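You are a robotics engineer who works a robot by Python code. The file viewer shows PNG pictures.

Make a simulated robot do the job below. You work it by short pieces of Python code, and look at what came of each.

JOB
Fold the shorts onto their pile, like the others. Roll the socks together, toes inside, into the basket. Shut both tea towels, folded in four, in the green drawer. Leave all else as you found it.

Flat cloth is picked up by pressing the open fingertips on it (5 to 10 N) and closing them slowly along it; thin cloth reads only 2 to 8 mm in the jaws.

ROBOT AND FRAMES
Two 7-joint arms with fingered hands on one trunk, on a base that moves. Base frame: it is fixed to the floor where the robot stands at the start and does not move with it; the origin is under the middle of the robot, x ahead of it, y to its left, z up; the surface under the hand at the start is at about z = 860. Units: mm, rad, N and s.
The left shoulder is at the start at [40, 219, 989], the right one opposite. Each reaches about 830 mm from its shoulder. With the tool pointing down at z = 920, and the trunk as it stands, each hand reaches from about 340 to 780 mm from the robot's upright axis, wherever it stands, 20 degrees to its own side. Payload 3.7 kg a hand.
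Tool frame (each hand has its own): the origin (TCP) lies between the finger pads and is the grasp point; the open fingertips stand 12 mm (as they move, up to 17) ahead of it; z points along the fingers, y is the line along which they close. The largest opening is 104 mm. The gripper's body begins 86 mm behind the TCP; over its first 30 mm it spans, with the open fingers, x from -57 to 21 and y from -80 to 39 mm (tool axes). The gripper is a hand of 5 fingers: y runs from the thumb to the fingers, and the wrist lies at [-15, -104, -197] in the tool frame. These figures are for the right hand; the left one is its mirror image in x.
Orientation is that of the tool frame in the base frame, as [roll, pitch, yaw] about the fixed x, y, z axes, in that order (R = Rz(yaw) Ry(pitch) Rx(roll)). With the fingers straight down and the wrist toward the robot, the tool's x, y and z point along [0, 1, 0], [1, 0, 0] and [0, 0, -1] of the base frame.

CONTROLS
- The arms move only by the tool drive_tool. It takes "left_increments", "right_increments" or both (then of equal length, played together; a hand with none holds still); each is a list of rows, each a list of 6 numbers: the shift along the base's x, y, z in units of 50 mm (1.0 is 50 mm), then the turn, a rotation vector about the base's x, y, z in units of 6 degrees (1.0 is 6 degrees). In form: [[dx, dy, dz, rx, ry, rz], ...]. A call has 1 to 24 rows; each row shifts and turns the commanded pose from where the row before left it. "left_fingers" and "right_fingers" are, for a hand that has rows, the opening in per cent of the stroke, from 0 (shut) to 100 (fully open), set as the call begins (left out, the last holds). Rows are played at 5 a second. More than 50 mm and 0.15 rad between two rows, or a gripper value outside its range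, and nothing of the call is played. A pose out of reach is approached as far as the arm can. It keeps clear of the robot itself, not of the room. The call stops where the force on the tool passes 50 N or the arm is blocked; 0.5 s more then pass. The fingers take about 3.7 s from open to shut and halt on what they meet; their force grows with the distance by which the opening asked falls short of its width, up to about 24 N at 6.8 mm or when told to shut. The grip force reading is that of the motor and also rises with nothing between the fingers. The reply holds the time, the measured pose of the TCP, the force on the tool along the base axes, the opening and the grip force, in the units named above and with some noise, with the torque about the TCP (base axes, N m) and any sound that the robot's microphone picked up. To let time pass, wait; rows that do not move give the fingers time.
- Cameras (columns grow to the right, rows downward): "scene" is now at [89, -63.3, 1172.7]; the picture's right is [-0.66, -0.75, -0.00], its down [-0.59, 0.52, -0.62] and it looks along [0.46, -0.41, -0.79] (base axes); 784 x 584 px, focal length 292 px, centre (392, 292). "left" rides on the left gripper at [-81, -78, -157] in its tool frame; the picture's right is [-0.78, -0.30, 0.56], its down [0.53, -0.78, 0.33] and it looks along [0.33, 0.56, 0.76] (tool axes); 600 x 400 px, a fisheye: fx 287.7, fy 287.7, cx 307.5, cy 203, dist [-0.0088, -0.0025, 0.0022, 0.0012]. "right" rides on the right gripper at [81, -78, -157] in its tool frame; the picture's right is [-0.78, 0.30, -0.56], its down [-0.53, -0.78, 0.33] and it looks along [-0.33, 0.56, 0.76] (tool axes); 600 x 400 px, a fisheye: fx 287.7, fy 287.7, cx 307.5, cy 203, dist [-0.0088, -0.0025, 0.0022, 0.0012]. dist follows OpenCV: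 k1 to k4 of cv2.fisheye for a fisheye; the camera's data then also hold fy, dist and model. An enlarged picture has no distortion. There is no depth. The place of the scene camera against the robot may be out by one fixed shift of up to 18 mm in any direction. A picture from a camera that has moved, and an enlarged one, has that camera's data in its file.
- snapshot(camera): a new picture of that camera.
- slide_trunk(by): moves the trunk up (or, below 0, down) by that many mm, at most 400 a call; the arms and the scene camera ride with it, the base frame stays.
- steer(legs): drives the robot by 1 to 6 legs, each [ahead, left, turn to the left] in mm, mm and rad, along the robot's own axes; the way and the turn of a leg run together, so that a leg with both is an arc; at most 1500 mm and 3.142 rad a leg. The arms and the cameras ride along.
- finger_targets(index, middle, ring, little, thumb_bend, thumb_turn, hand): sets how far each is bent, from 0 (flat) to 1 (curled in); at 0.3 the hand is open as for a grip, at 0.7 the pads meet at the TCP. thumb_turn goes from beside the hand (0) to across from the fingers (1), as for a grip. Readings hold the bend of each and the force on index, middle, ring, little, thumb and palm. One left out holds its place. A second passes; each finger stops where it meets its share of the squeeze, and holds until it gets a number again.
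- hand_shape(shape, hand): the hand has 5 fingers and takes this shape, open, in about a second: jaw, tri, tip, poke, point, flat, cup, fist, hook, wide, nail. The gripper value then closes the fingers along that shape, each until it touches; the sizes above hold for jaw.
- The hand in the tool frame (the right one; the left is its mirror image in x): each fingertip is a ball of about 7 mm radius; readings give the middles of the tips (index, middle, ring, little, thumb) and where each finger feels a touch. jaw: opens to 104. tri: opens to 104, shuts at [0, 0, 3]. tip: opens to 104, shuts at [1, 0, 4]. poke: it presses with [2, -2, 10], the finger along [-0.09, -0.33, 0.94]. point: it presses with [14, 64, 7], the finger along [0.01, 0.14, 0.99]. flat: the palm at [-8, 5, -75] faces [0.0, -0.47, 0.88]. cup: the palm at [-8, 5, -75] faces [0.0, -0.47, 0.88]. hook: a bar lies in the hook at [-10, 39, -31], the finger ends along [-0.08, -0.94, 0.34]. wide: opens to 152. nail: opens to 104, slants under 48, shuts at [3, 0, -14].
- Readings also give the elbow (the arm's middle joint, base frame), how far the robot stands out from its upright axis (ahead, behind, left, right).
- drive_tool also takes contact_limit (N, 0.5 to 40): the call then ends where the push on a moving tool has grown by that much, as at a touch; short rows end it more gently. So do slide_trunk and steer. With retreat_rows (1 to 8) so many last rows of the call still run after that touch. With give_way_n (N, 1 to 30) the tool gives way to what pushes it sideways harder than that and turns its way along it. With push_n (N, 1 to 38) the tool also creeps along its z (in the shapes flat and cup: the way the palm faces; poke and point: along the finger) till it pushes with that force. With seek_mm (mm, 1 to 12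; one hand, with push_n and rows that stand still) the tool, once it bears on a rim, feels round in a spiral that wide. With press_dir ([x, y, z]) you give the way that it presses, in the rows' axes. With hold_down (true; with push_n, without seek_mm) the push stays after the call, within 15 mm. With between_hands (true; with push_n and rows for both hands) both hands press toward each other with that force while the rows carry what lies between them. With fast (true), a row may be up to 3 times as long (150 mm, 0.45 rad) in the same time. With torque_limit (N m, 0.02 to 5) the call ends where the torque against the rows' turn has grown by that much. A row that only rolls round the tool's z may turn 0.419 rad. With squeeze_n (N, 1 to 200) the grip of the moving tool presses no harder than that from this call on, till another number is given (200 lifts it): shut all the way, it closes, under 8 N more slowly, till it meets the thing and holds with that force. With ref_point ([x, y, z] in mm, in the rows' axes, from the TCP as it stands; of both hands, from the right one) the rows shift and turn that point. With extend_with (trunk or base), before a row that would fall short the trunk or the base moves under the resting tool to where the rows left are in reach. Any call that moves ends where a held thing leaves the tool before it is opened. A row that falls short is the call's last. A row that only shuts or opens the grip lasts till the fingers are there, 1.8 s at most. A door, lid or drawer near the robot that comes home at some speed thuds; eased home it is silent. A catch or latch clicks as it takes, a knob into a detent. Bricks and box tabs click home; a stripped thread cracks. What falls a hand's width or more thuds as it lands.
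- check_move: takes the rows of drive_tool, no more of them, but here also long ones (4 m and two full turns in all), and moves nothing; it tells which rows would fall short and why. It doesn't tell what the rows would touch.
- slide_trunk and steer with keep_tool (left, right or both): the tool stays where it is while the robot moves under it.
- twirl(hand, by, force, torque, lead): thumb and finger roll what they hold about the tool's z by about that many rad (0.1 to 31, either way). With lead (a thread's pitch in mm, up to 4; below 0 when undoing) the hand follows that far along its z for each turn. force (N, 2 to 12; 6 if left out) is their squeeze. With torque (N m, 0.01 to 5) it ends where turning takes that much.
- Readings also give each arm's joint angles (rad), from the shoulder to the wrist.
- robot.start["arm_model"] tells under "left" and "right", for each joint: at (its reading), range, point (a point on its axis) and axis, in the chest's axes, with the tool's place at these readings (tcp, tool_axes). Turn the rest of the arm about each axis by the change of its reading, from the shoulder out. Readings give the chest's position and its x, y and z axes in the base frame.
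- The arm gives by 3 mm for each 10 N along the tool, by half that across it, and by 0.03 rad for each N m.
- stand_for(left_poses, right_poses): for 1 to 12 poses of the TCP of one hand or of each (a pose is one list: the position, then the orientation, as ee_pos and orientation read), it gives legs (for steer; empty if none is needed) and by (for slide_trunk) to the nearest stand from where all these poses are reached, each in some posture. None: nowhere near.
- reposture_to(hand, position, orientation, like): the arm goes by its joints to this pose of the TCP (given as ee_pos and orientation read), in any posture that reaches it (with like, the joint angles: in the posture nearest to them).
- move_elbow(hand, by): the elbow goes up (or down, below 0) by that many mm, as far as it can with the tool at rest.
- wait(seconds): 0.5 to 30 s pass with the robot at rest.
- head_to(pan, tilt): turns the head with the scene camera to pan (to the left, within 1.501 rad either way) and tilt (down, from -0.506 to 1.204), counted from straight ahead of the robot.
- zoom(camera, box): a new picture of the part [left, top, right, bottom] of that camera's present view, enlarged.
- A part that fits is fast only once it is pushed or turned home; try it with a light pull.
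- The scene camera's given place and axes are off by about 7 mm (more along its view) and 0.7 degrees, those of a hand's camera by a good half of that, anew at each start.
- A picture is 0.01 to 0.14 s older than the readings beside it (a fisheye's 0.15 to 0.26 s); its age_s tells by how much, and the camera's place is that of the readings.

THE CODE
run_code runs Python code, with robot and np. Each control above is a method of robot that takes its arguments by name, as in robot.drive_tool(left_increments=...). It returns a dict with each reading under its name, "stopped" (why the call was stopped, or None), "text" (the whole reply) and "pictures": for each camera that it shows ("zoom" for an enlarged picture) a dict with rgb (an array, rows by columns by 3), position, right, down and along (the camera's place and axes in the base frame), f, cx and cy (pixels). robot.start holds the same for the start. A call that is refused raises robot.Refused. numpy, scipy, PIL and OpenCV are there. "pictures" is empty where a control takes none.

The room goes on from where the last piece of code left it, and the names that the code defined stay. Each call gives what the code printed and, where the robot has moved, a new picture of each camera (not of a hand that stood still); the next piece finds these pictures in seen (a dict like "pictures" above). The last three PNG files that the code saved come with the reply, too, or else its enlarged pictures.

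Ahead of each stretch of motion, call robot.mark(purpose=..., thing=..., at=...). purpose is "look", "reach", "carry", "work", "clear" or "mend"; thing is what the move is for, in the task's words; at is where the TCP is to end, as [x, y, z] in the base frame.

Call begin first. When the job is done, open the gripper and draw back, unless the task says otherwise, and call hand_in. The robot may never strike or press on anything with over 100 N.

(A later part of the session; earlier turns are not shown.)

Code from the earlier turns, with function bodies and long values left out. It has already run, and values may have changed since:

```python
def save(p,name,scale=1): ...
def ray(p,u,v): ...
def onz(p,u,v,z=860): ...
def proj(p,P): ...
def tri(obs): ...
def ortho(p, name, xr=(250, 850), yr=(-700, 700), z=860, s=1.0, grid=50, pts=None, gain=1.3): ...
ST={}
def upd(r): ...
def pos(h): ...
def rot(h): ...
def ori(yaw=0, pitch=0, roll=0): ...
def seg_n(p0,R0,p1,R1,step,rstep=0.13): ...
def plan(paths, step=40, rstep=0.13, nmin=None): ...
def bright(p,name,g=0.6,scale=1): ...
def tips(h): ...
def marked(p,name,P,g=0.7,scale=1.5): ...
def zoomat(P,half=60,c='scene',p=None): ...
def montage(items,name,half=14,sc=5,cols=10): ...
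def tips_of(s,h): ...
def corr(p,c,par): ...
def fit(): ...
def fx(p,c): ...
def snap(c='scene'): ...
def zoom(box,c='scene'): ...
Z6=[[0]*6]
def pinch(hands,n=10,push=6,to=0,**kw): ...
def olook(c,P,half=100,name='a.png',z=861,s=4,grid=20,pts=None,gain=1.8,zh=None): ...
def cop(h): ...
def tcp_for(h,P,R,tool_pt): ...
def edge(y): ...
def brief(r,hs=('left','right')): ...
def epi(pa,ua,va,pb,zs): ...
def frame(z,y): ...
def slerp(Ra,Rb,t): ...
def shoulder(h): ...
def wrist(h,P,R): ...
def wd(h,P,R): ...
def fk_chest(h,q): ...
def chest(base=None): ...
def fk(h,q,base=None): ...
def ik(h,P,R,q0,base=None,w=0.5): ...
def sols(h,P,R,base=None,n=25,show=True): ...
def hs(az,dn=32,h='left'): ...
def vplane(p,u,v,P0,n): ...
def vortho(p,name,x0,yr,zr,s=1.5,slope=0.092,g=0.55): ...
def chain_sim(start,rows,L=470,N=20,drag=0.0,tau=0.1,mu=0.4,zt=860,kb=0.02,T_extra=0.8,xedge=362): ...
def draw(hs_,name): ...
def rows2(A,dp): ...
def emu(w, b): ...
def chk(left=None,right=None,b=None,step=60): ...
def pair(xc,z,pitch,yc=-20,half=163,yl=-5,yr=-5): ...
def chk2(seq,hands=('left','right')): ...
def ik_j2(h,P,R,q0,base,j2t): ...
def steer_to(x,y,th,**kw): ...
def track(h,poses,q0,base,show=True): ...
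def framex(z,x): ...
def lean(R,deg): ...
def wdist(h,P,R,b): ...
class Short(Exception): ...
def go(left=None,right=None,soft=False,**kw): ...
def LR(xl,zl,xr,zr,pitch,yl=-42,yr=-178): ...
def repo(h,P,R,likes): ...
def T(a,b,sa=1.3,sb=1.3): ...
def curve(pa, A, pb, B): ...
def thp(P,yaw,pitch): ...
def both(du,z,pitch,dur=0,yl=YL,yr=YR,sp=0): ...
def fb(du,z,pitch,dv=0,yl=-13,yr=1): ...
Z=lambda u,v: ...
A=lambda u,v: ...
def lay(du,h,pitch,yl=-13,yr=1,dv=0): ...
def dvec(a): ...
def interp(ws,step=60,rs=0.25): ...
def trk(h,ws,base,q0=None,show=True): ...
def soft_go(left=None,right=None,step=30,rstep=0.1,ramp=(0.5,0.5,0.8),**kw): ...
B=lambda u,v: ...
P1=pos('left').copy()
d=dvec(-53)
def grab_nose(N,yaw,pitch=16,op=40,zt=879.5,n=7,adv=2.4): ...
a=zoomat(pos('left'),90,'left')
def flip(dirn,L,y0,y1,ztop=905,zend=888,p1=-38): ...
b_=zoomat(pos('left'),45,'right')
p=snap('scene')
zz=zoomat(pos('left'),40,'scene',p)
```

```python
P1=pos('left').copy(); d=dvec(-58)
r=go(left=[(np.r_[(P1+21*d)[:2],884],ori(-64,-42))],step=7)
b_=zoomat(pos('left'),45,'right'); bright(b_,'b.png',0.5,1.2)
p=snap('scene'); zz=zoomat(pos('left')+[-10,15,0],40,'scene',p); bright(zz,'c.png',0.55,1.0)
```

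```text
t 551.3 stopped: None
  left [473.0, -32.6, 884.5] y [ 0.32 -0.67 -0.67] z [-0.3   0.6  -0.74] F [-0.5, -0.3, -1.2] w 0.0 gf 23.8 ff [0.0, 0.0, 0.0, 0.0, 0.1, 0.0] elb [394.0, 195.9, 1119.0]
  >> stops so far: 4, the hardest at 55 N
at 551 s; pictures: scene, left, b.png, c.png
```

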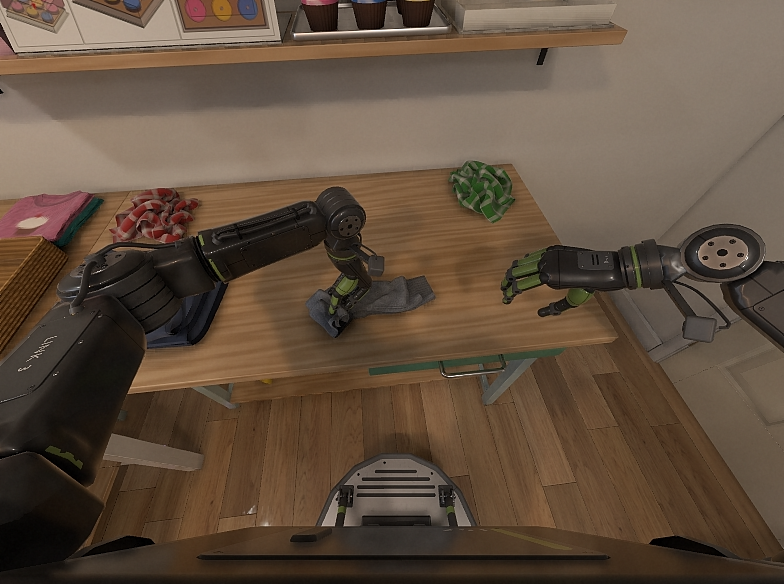

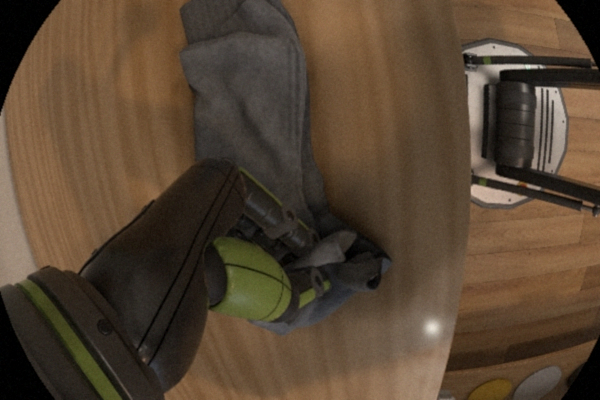

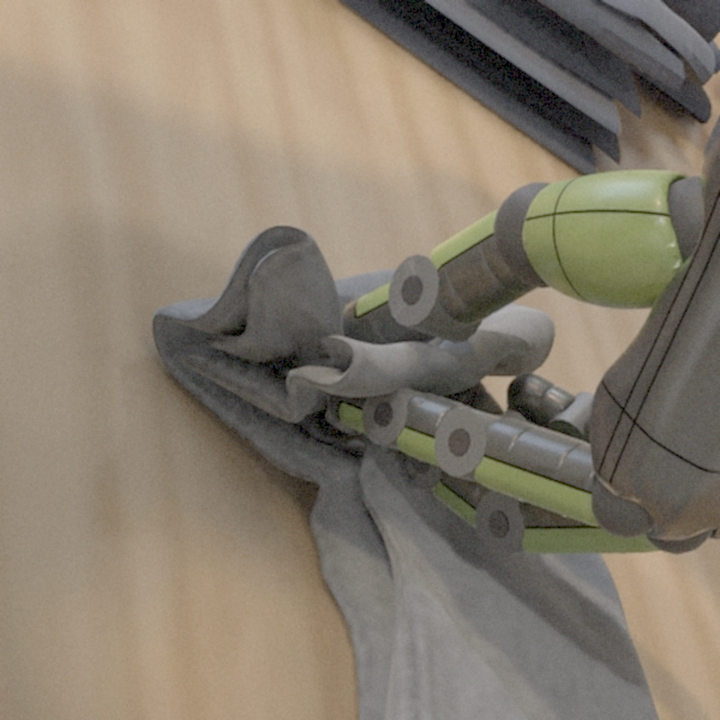

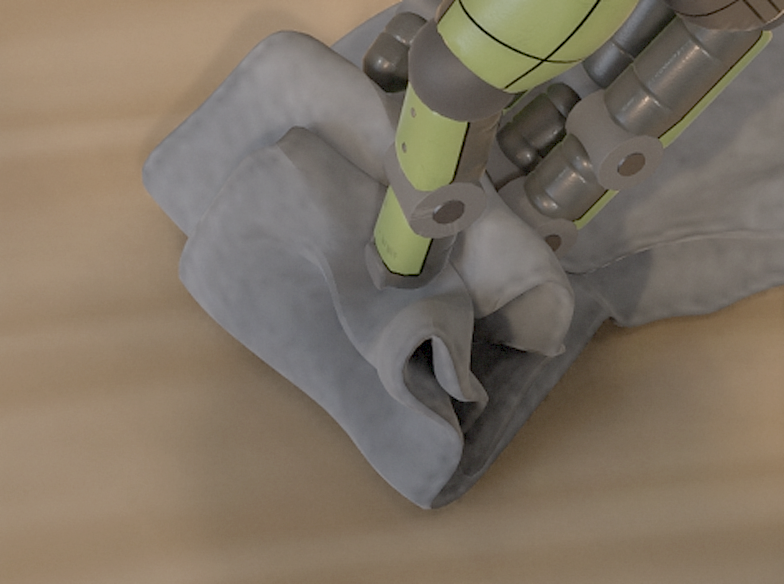

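```python
P1=pos('left').copy(); d=dvec(-64)
r=go(left=[(np.r_[(P1-3*d)[:2],896],ori(-64,-40)),(np.r_[(P1+18*d)[:2],896],ori(-68,-40)),(np.r_[(P1+20*d)[:2],889],ori(-68,-38))],step=7,quiet=True)
T=tips('left')[4]; print('thumb',T.round())
R=ori(-68,-8); P=np.r_[(T+3*d)[:2],884]-R.apply([0,-27,3])
r=go(left=[(P,R)],nmin=7,lf=37,rstep=0.12); print(tips('left').round())
b_=zoomat(T,45,'right'); bright(b_,'b.png',0.5,1.2)
p=snap('scene'); zz=zoomat(T,40,'scene',p); bright(zz,'c.png',0.55,1.0)
a=zoomat(T,90,'left'); bright(a,'a.png',0.5,1.2)
```

```text
thumb [478. -40. 893.]
t 554.8 stopped: None
  left [489.1, -67.3, 882.6] y [ 0.37 -0.92 -0.14] z [-0.06  0.13 -0.99] F [0.0, 0.0, 0.1] w 39.6 gf 0.1 ff [0.1, 0.1, 0.0, 0.0, 0.0, 0.0] elb [356.0, 277.9, 1093.0]
  >> stops so far: 4, the hardest at 55 N
[[493. -94. 875.]
 [509. -87. 875.]
 [525. -80. 878.]
 [540. -80. 891.]
 [478. -41. 883.]]
at 555 s; pictures: scene, left, b.png, c.png, a.png
```

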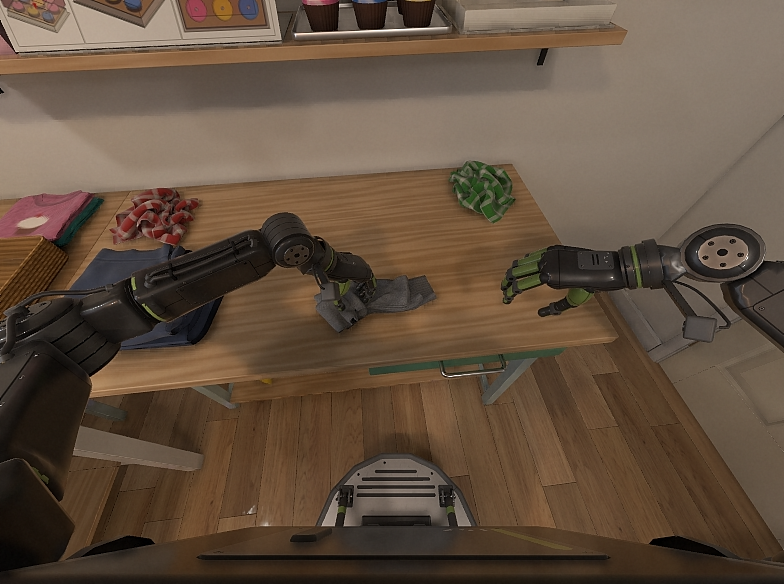

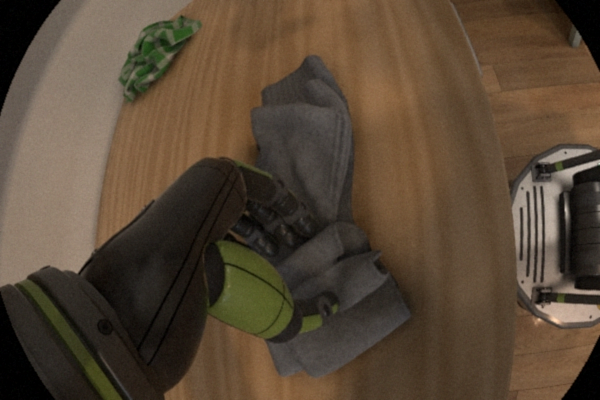

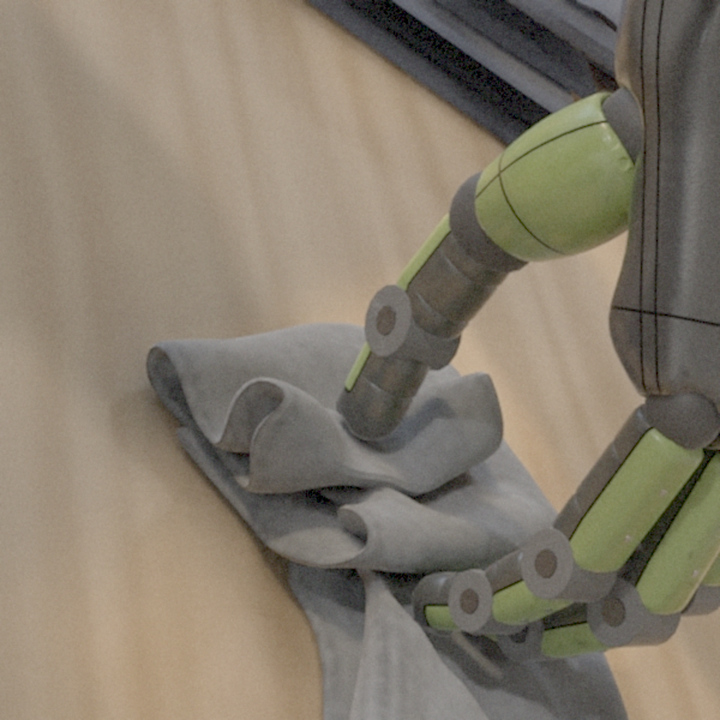

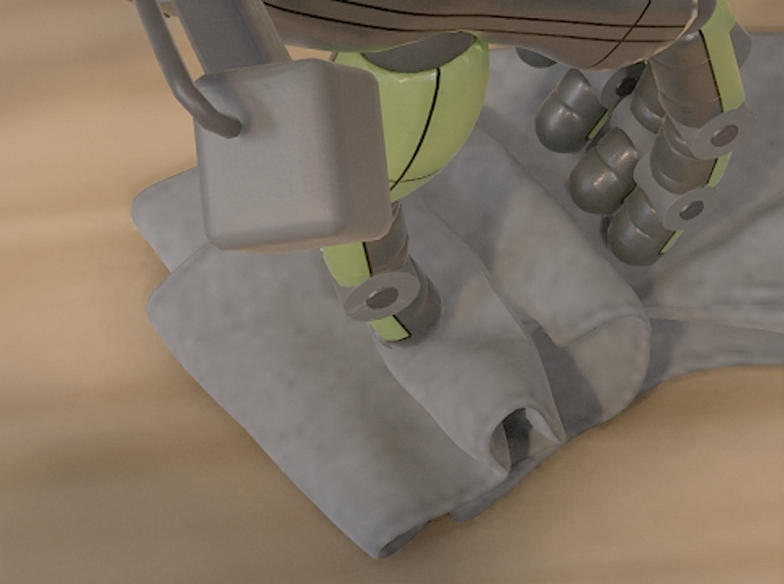

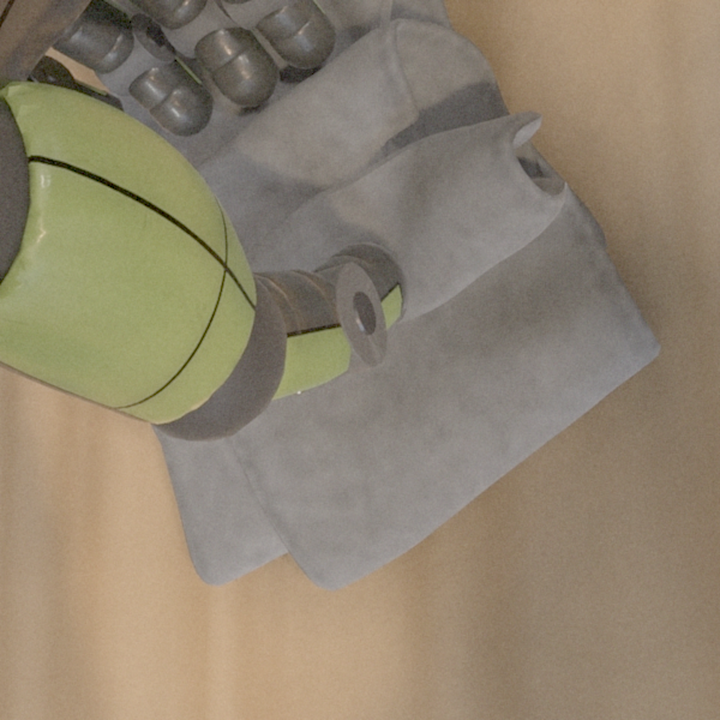

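```python
P1=pos('left').copy()
r=go(left=[(P1+[0,0,28],ori(-68,0)),(np.array([468,-18,928.]),ori(-62,14))],step=14,lf=46,rstep=0.12)
b_=zoomat([475,-40,880],50,'right'); bright(b_,'b.png',0.5,1.2)
olook('left',[480,-50],100,'o.png',z=872,s=3.8)
p=snap('scene'); zz=zoomat([480,-100,870],80,'scene',p); ortho([p,zz],'c.png',(370,620),(-280,80),868,2.6,20,gain=1.7)
```

```text
t 556.6 stopped: None
  left [468.8, -18.4, 927.7] y [ 0.45 -0.86  0.25] z [ 0.12 -0.22 -0.97] F [0.3, -0.4, 0.7] w 48.2 gf 0.1 ff [0.1, 0.0, 0.0, 0.1, 0.0, 0.0] elb [275.0, 382.0, 1108.1]
  >> stops so far: 4, the hardest at 55 N
at 557 s; pictures: scene, left, b.png, o.png, c.png
```

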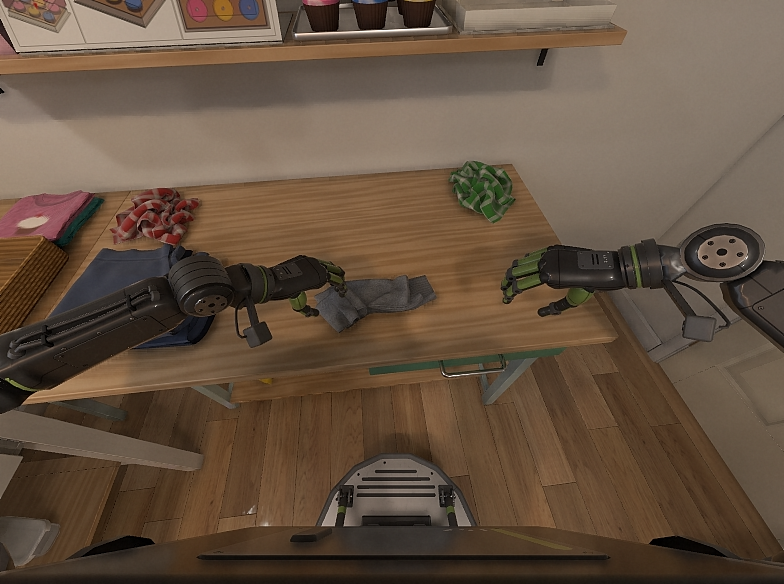

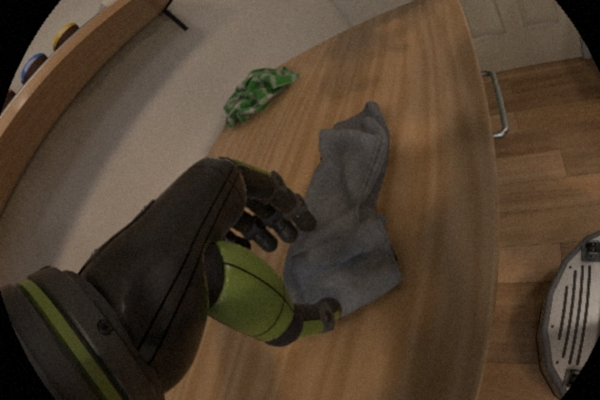

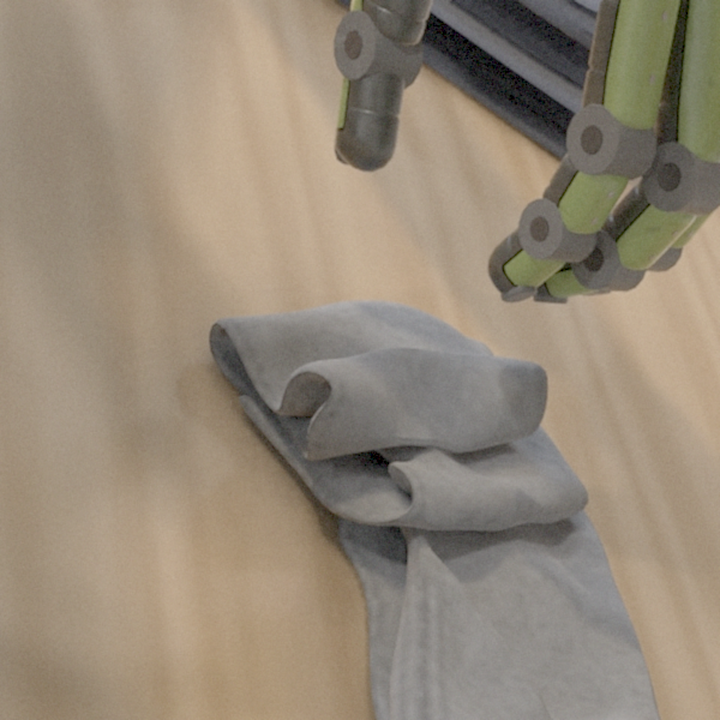

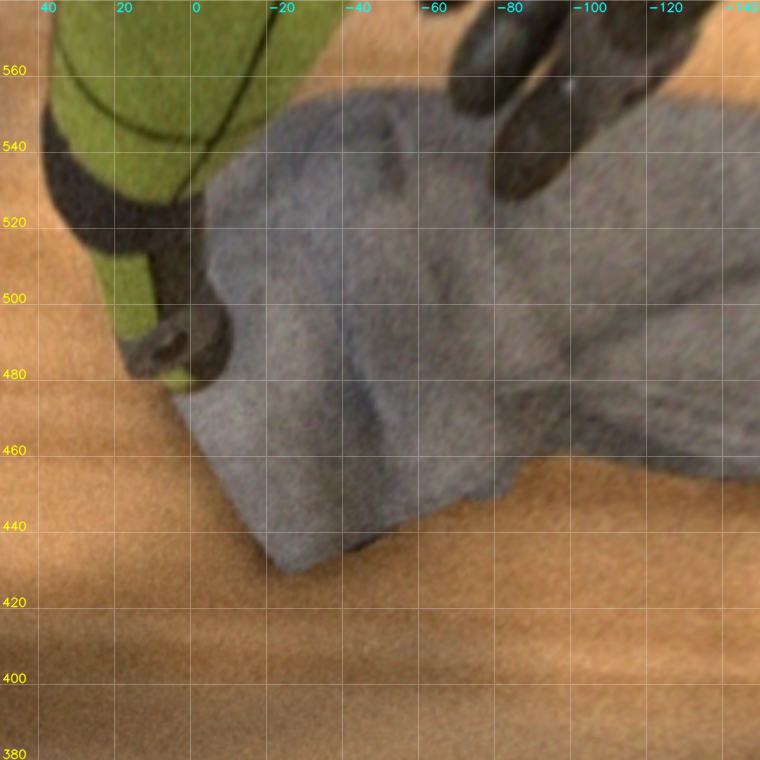

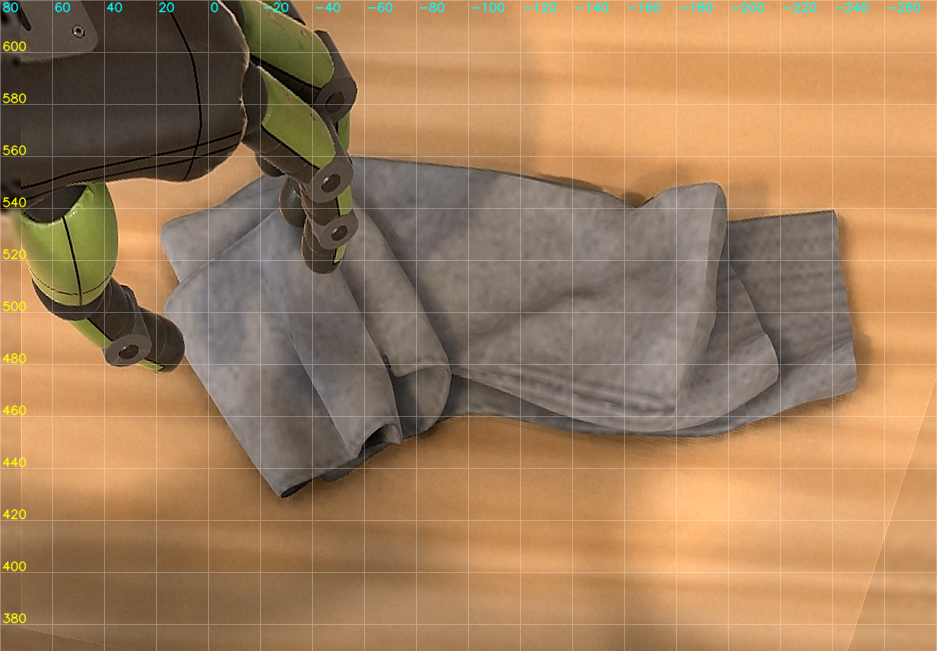

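```python
robot.mark(purpose='work',thing='socks (roll)',at=[507,-84,895])
grab_nose(np.array([470,-3.]),-60,pitch=20,op=44,zt=881.5,n=8)
b_=zoomat(pos('left'),45,'right'); bright(b_,'a.png',0.5,1.0)
r=flip(-70,52,-60,-82,ztop=912,zend=897,p1=-40)
b_=zoomat(pos('left'),55,'right'); bright(b_,'b.png',0.5,1.2)
p=snap('scene'); zz=zoomat(pos('left')+[-5,15,0],45,'scene',p); bright(zz,'c.png',0.55,1.0)
```

```text
[477.8 -17.2 881.2] [0.0, 0.1, 0.0, 0.1, 0.7, 0.0] [0.1, -0.1, 1.4]
t 561.8 stopped: None
  left [487.8, -34.0, 880.0] y [ 0.47 -0.81  0.34] z [ 0.17 -0.3  -0.94] F [-0.9, 0.5, 5.1] w 0.0 gf 24.0 ff [0.0, 0.1, 0.0, 0.0, 0.1, 0.0] elb [273.0, 367.9, 1080.0]
  >> left_mean force: [-0.24, 0.54, 6.46]
  >> right_mean force: [-0.23, 0.37, 0.31]
  >> stops so far: 4, the hardest at 55 N
[[-5.2, 5.4, 4.8], [10.9, 5.9, 3.9], [28.5, 1.9, 0.9], [42.0, 1.1, -11.2], [-0.4, -11.5, 4.1]]
t 565.2 stopped: None
  left [504.9, -83.1, 894.5] y [ 0.11 -0.76 -0.65] z [-0.09  0.64 -0.76] F [0.0, -0.5, -1.1] w 0.0 gf 23.2 ff [0.0, 0.0, 0.0, 0.1, 0.0, 0.0] elb [403.1, 140.9, 1133.0]
  >> stops so far: 4, the hardest at 55 N
at 565 s; pictures: scene, left, a.png, b.png, c.png
```

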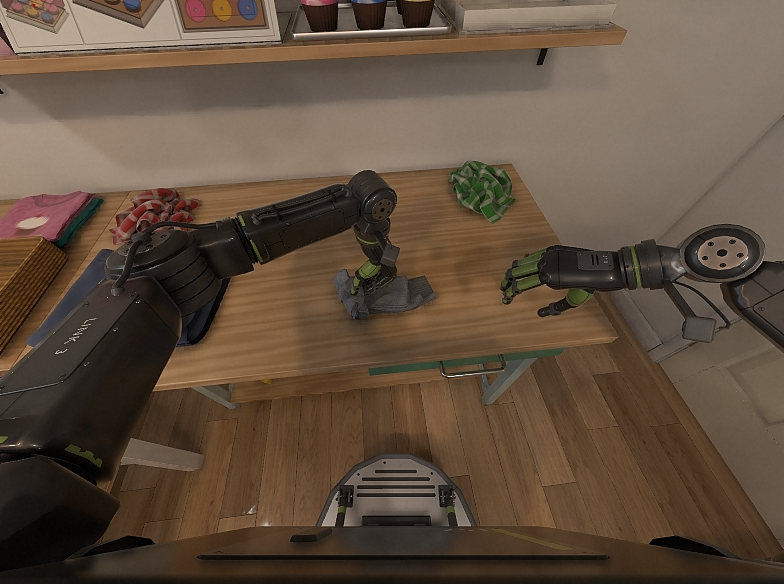

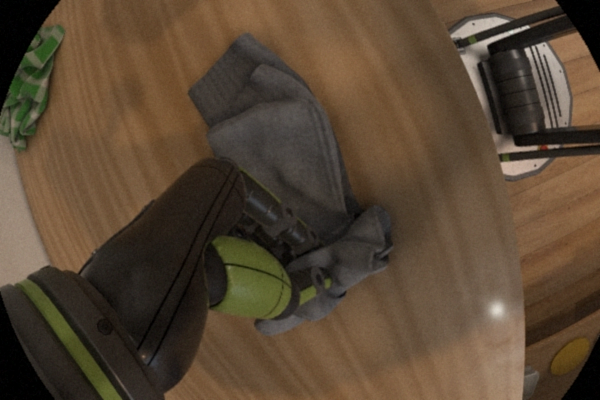

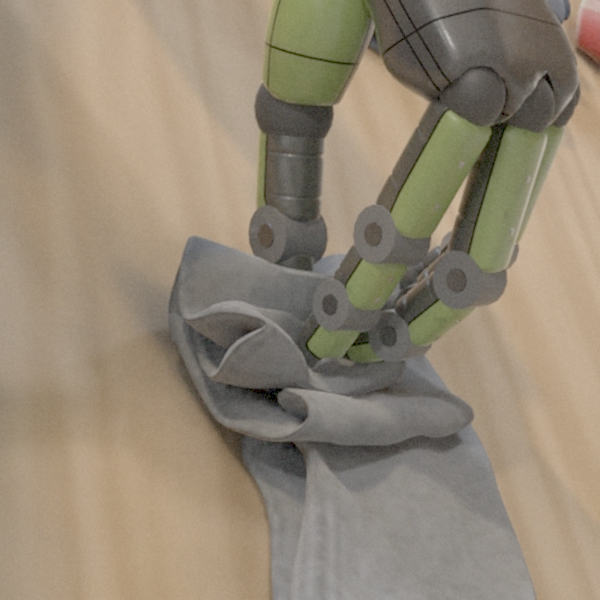

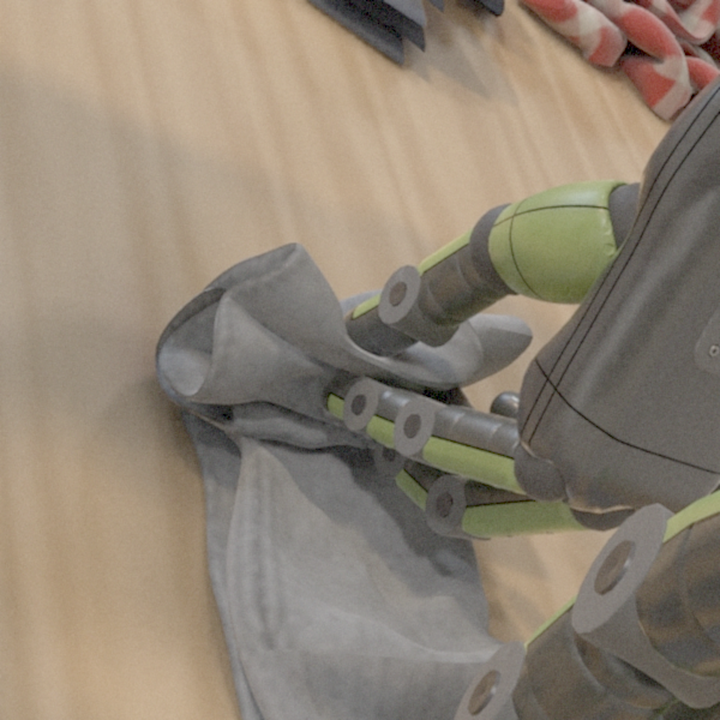

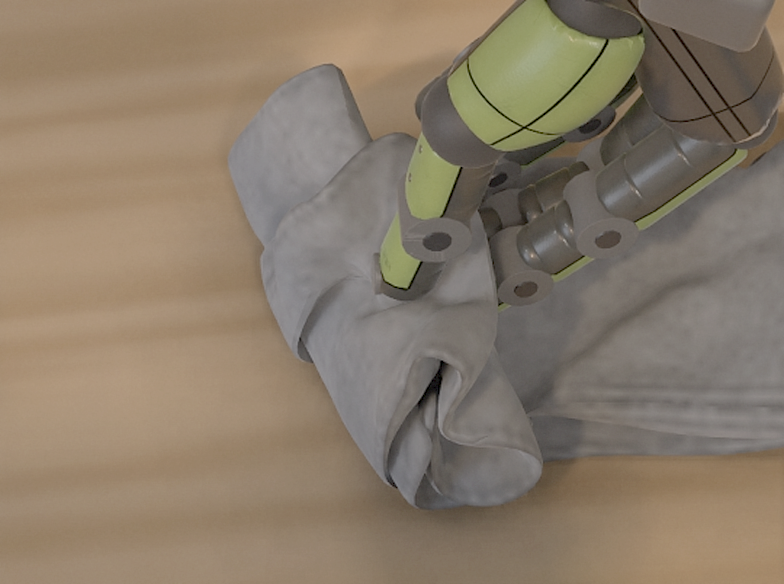

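```python
def release_on_top(yaw,zt=890,op=37,fwd=3):
    d=dvec(yaw); T=tips('left')[4]
    R=ori(yaw,-8); P=np.r_[(T+fwd*d)[:2],zt]-R.apply([0,-27,3])
    go(left=[(P,R)],nmin=7,lf=op,rstep=0.12,quiet=True); return T
P1=pos('left').copy(); d=dvec(-86)
r=go(left=[(np.r_[(P1+14*d)[:2],899],ori(-86,-42)),(np.r_[(P1+27*d)[:2],893],ori(-90,-44))],step=7)
T=release_on_top(-90,zt=890)
b_=zoomat(T,55,'right'); bright(b_,'b.png',0.5,1.2)
p=snap('scene'); zz=zoomat(T,45,'scene',p); bright(zz,'c.png',0.55,1.0)
a=zoomat(T,100,'left'); bright(a,'a.png',0.5,1.2)
```

```text
t 567.1 stopped: None
  left [506.7, -110.4, 892.5] y [-0.   -0.72 -0.69] z [ 0.    0.69 -0.72] F [0.0, -0.6, -1.0] w 0.0 gf 24.0 ff [0.1, 0.1, 0.0, 0.0, 0.0, 0.0] elb [401.0, 97.9, 1135.9]
  >> stops so far: 4, the hardest at 55 N
at 569 s; pictures: scene, left, b.png, c.png, a.png
```

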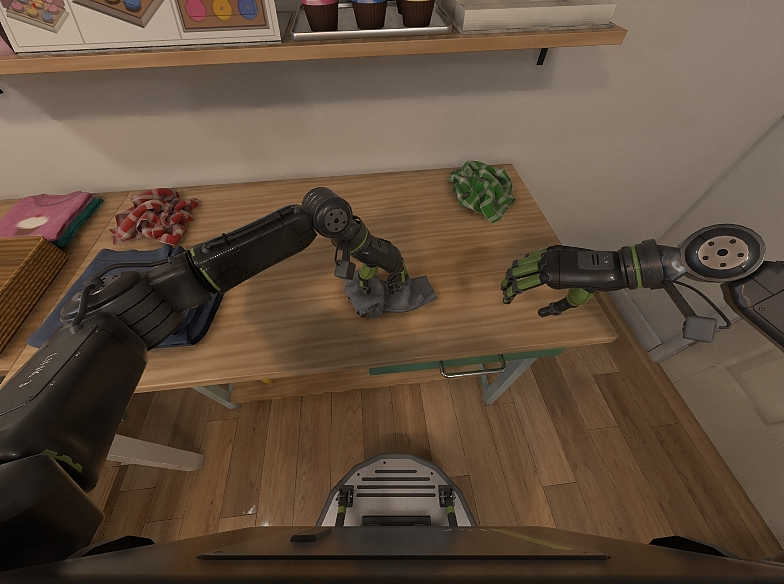

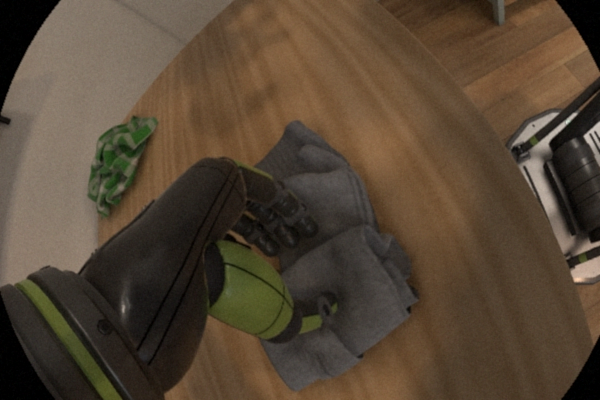

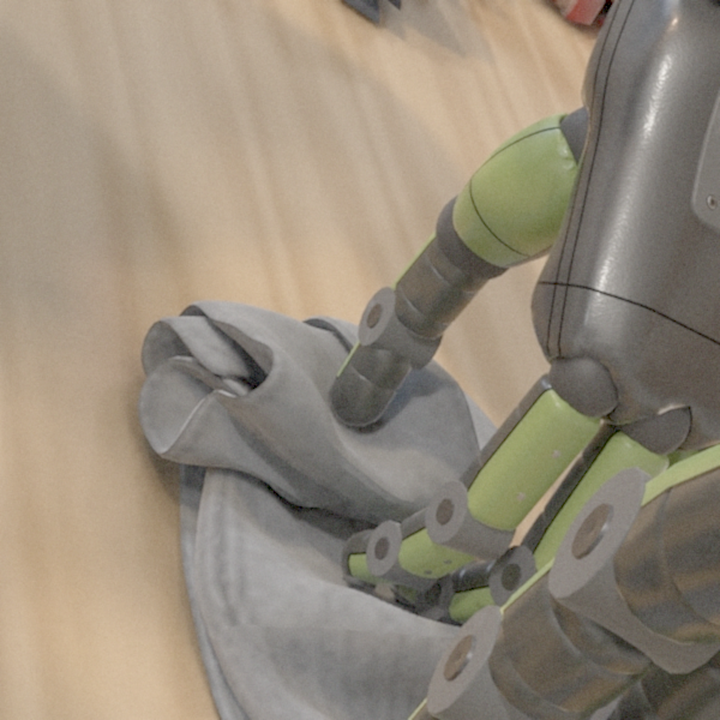

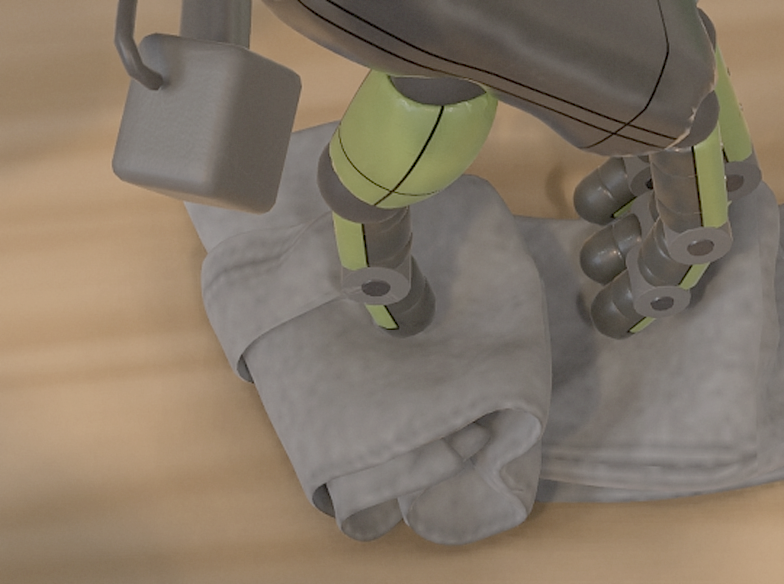

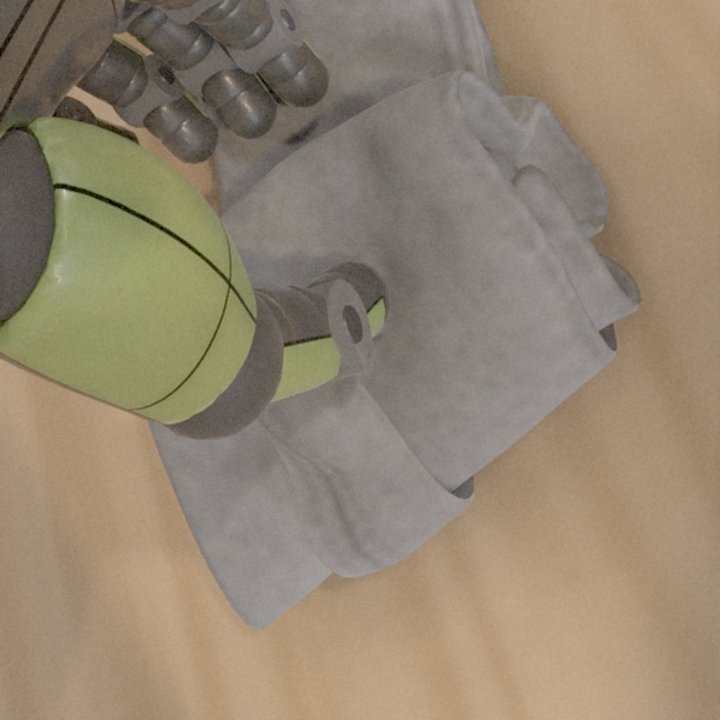

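```python
P1=pos('left').copy()
r=go(left=[(P1+[0,0,32],ori(-88,0)),(np.array([498,-82,938.]),ori(-78,18))],step=14,lf=56,rstep=0.12)
b_=zoomat([500,-110,880],60,'right'); bright(b_,'b.png',0.5,1.2)
olook('left',[500,-130],120,'o.png',z=875,s=3.2)
p=snap('scene'); zz=zoomat([500,-140,870],70,'scene',p); ortho([p,zz],'c.png',(400,620),(-280,20),875,3,20,gain=1.7)
```

```text
t 571.0 stopped: None
  left [498.3, -81.6, 938.5] y [ 0.19 -0.93  0.31] z [ 0.06 -0.3  -0.95] F [-0.2, -0.5, 0.6] w 57.9 gf 0.1 ff [0.0, 0.0, 0.0, 0.0, 0.1, 0.1] elb [317.0, 323.9, 1079.0]
  >> stops so far: 4, the hardest at 55 N
at 571 s; pictures: scene, left, b.png, o.png, c.png
```

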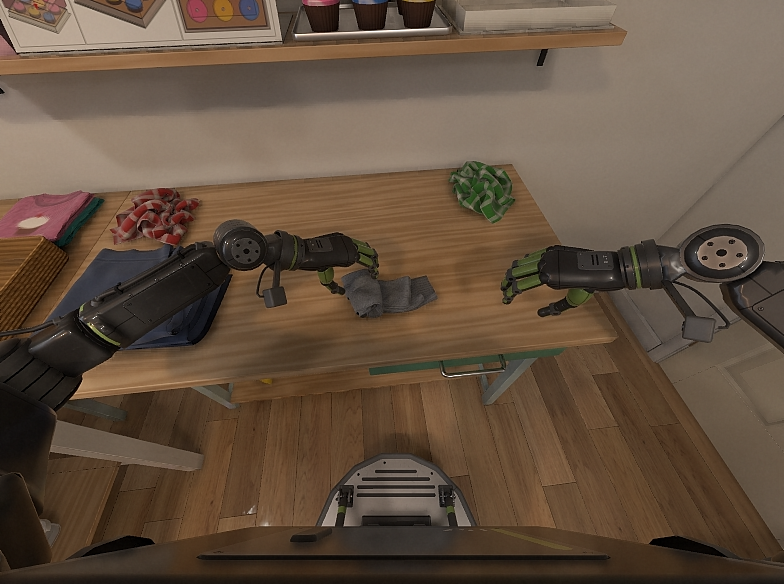

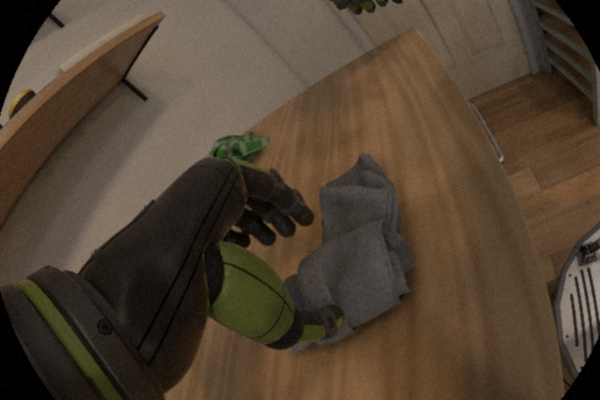

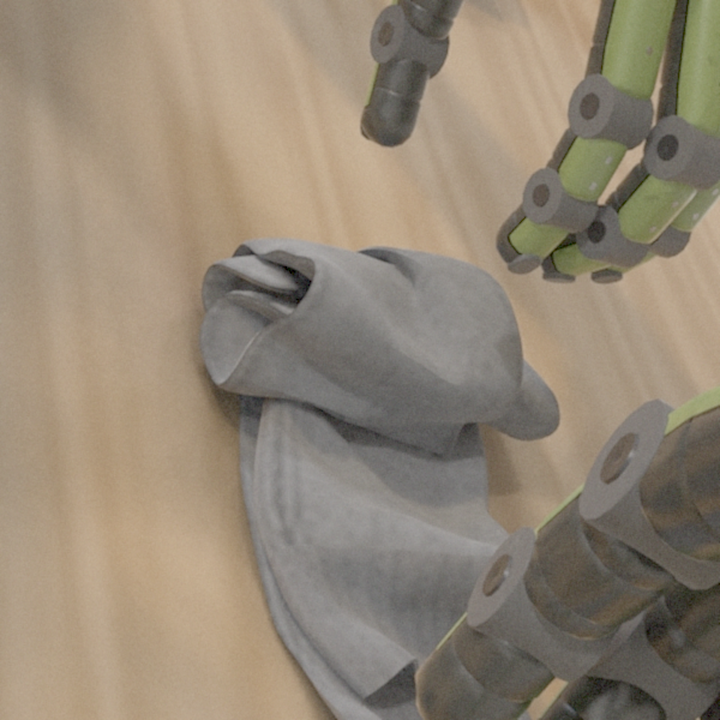

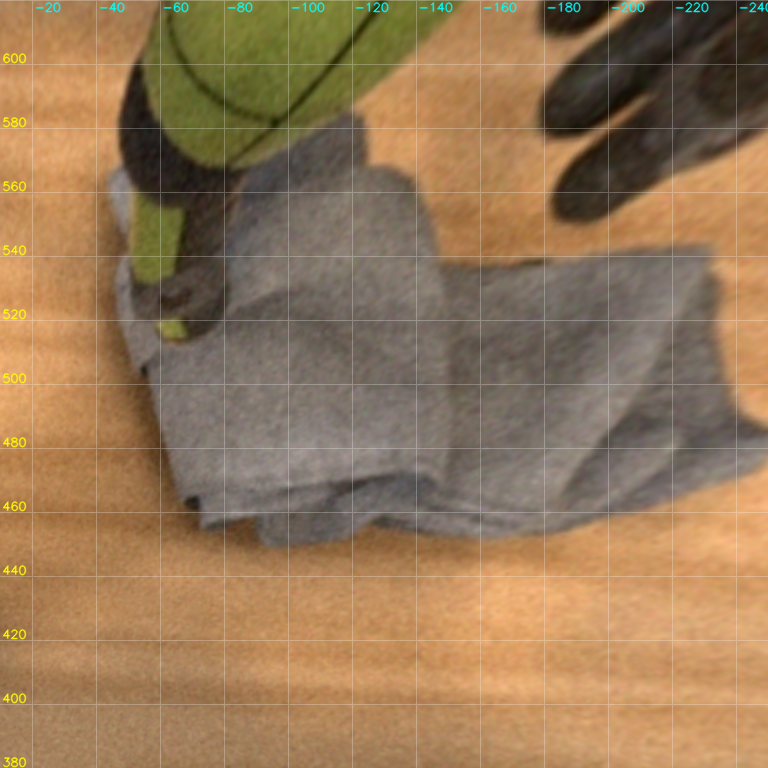

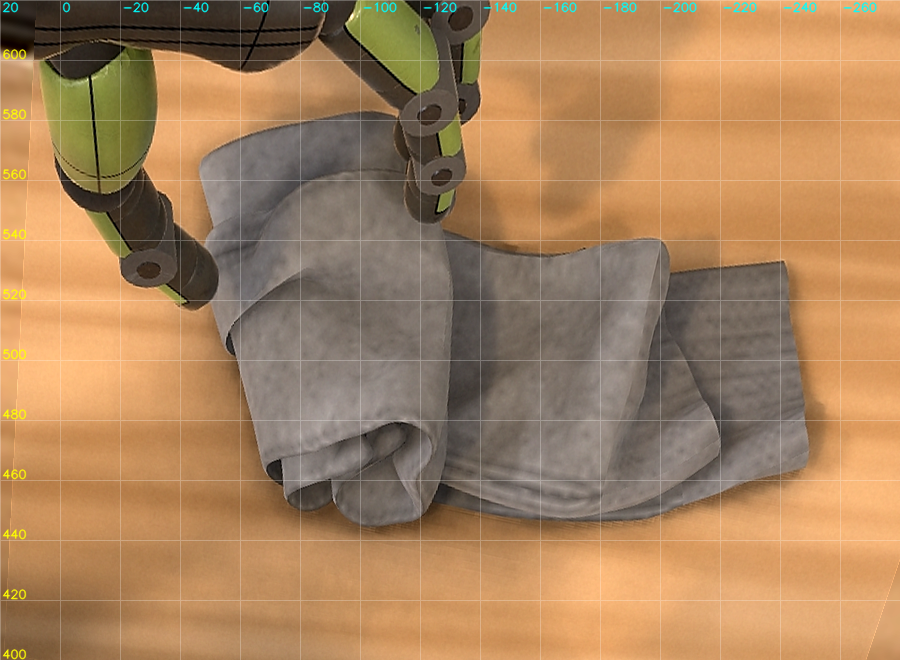

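```python
robot.mark(purpose='work',thing='socks (roll)',at=[502,-172,900])
grab_nose(np.array([503,-55.]),-82,pitch=24,op=50,zt=885,n=9)
b_=zoomat(pos('left'),55,'right'); bright(b_,'a.png',0.5,1.0)
r=flip(-94,76,-82,-94,ztop=920,zend=900,p1=-42)
b_=zoomat(pos('left'),65,'right'); bright(b_,'b.png',0.5,1.2)
p=snap('scene'); zz=zoomat(pos('left')+[-5,15,0],45,'scene',p); bright(zz,'c.png',0.55,1.0)
```

```text
[505.2 -73.4 883.6] [0.0, 0.0, 0.1, 0.1, 0.3, 0.0] [0.0, -0.2, 1.2]
t 576.2 stopped: None
  left [508.0, -95.2, 882.2] y [ 0.13 -0.91  0.4 ] z [ 0.06 -0.4  -0.91] F [1.0, 0.5, 5.4] w 0.0 gf 24.2 ff [0.0, 0.0, 0.1, 0.1, 0.0, 0.0] elb [305.0, 303.0, 1038.9]
  >> left_mean force: [0.25, 0.69, 5.77]
  >> right_mean force: [-0.01, 0.36, 0.3]
  >> stops so far: 4, the hardest at 55 N
[[-6.0, 5.4, 5.5], [9.8, 4.0, 4.7], [27.3, 1.1, 1.3], [43.9, 0.8, -13.5], [0.1, -18.0, 2.7]]
t 579.4 stopped: None
  left [502.7, -171.5, 898.4] y [-0.05 -0.74 -0.67] z [ 0.05  0.67 -0.74] F [0.2, -0.7, -1.5] w 0.0 gf 24.5 ff [0.1, 0.1, 0.0, 0.0, 0.0, 0.0] elb [387.8, 42.0, 1141.9]
  >> stops so far: 4, the hardest at 55 N
at 579 s; pictures: scene, left, a.png, b.png, c.png
```

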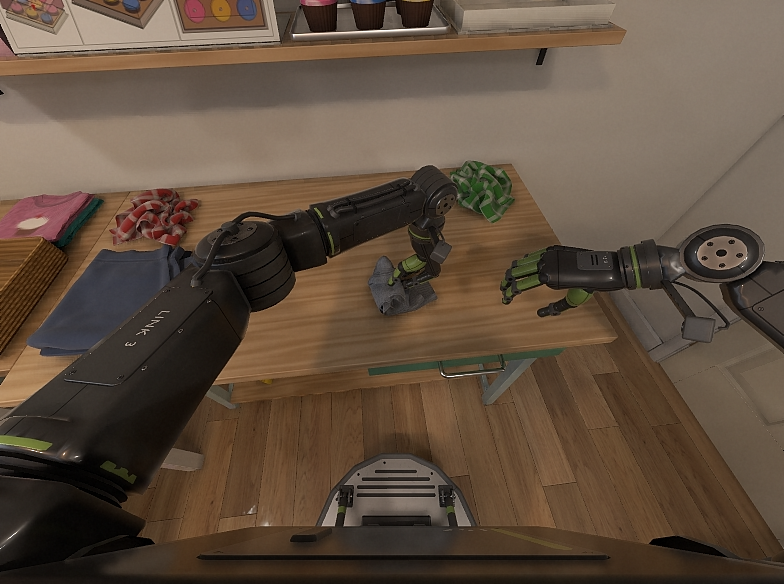

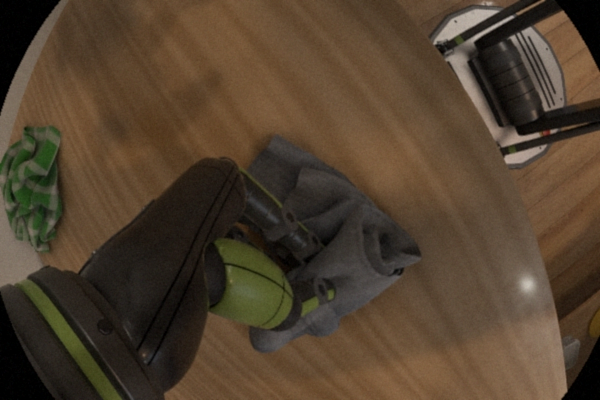

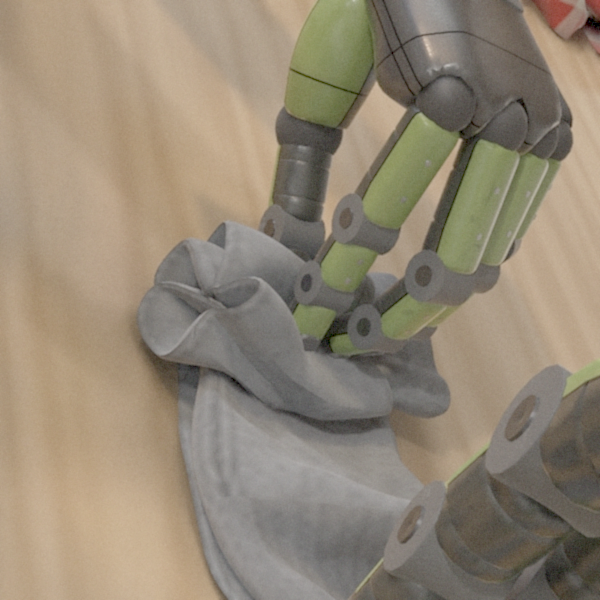

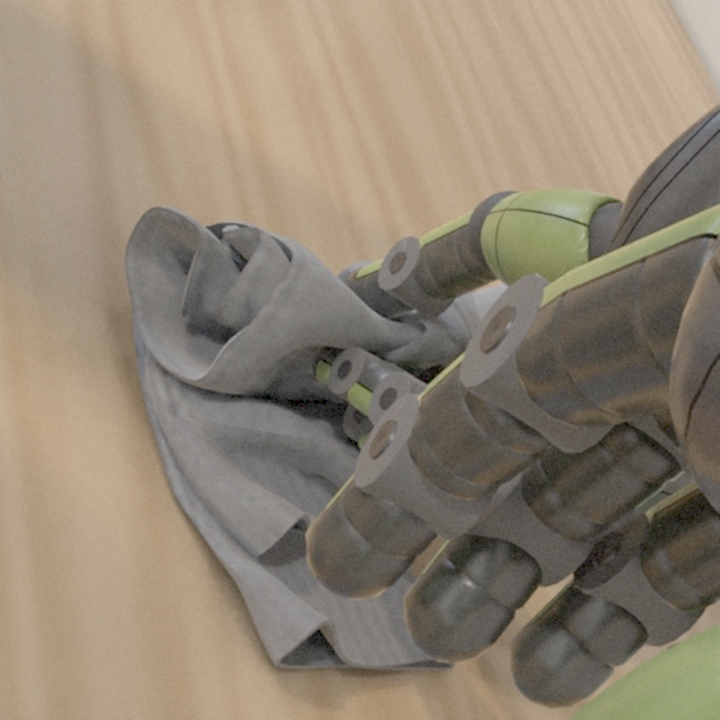

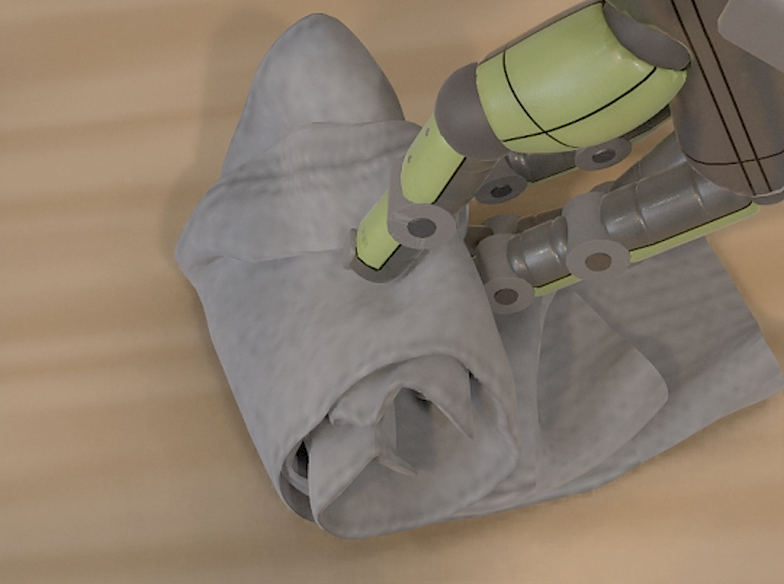

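```python
P1=pos('left').copy(); d=dvec(-90)
r=go(left=[(np.r_[(P1+14*d)[:2],897],ori(-92,-45))],step=7,quiet=True)
T=release_on_top(-90,zt=896,op=40)
P1=pos('left').copy()
r=go(left=[(P1+[0,0,32],ori(-88,0)),(np.array([500,-160,948.]),ori(-85,18))],step=14,lf=60,rstep=0.12)
b_=zoomat([500,-170,880],70,'right'); bright(b_,'b.png',0.5,1.2)
olook('left',[500,-180],100,'o.png',z=878,s=3.6)
p=snap('scene'); zz=zoomat([500,-180,870],55,'scene',p); ortho([p,zz],'c.png',(400,620),(-290,-60),878,3.4,20,gain=1.7)
```

```text
t 584.4 stopped: None
  left [499.4, -159.2, 948.0] y [ 0.08 -0.95  0.31] z [ 0.03 -0.31 -0.95] F [-0.2, 0.0, 0.4] w 61.4 gf 0.0 ff [0.0, 0.1, 0.1, 0.0, 0.0, 0.1] elb [352.1, 255.0, 1066.9]
  >> stops so far: 4, the hardest at 55 N
at 584 s; pictures: scene, left, b.png, o.png, c.png
```

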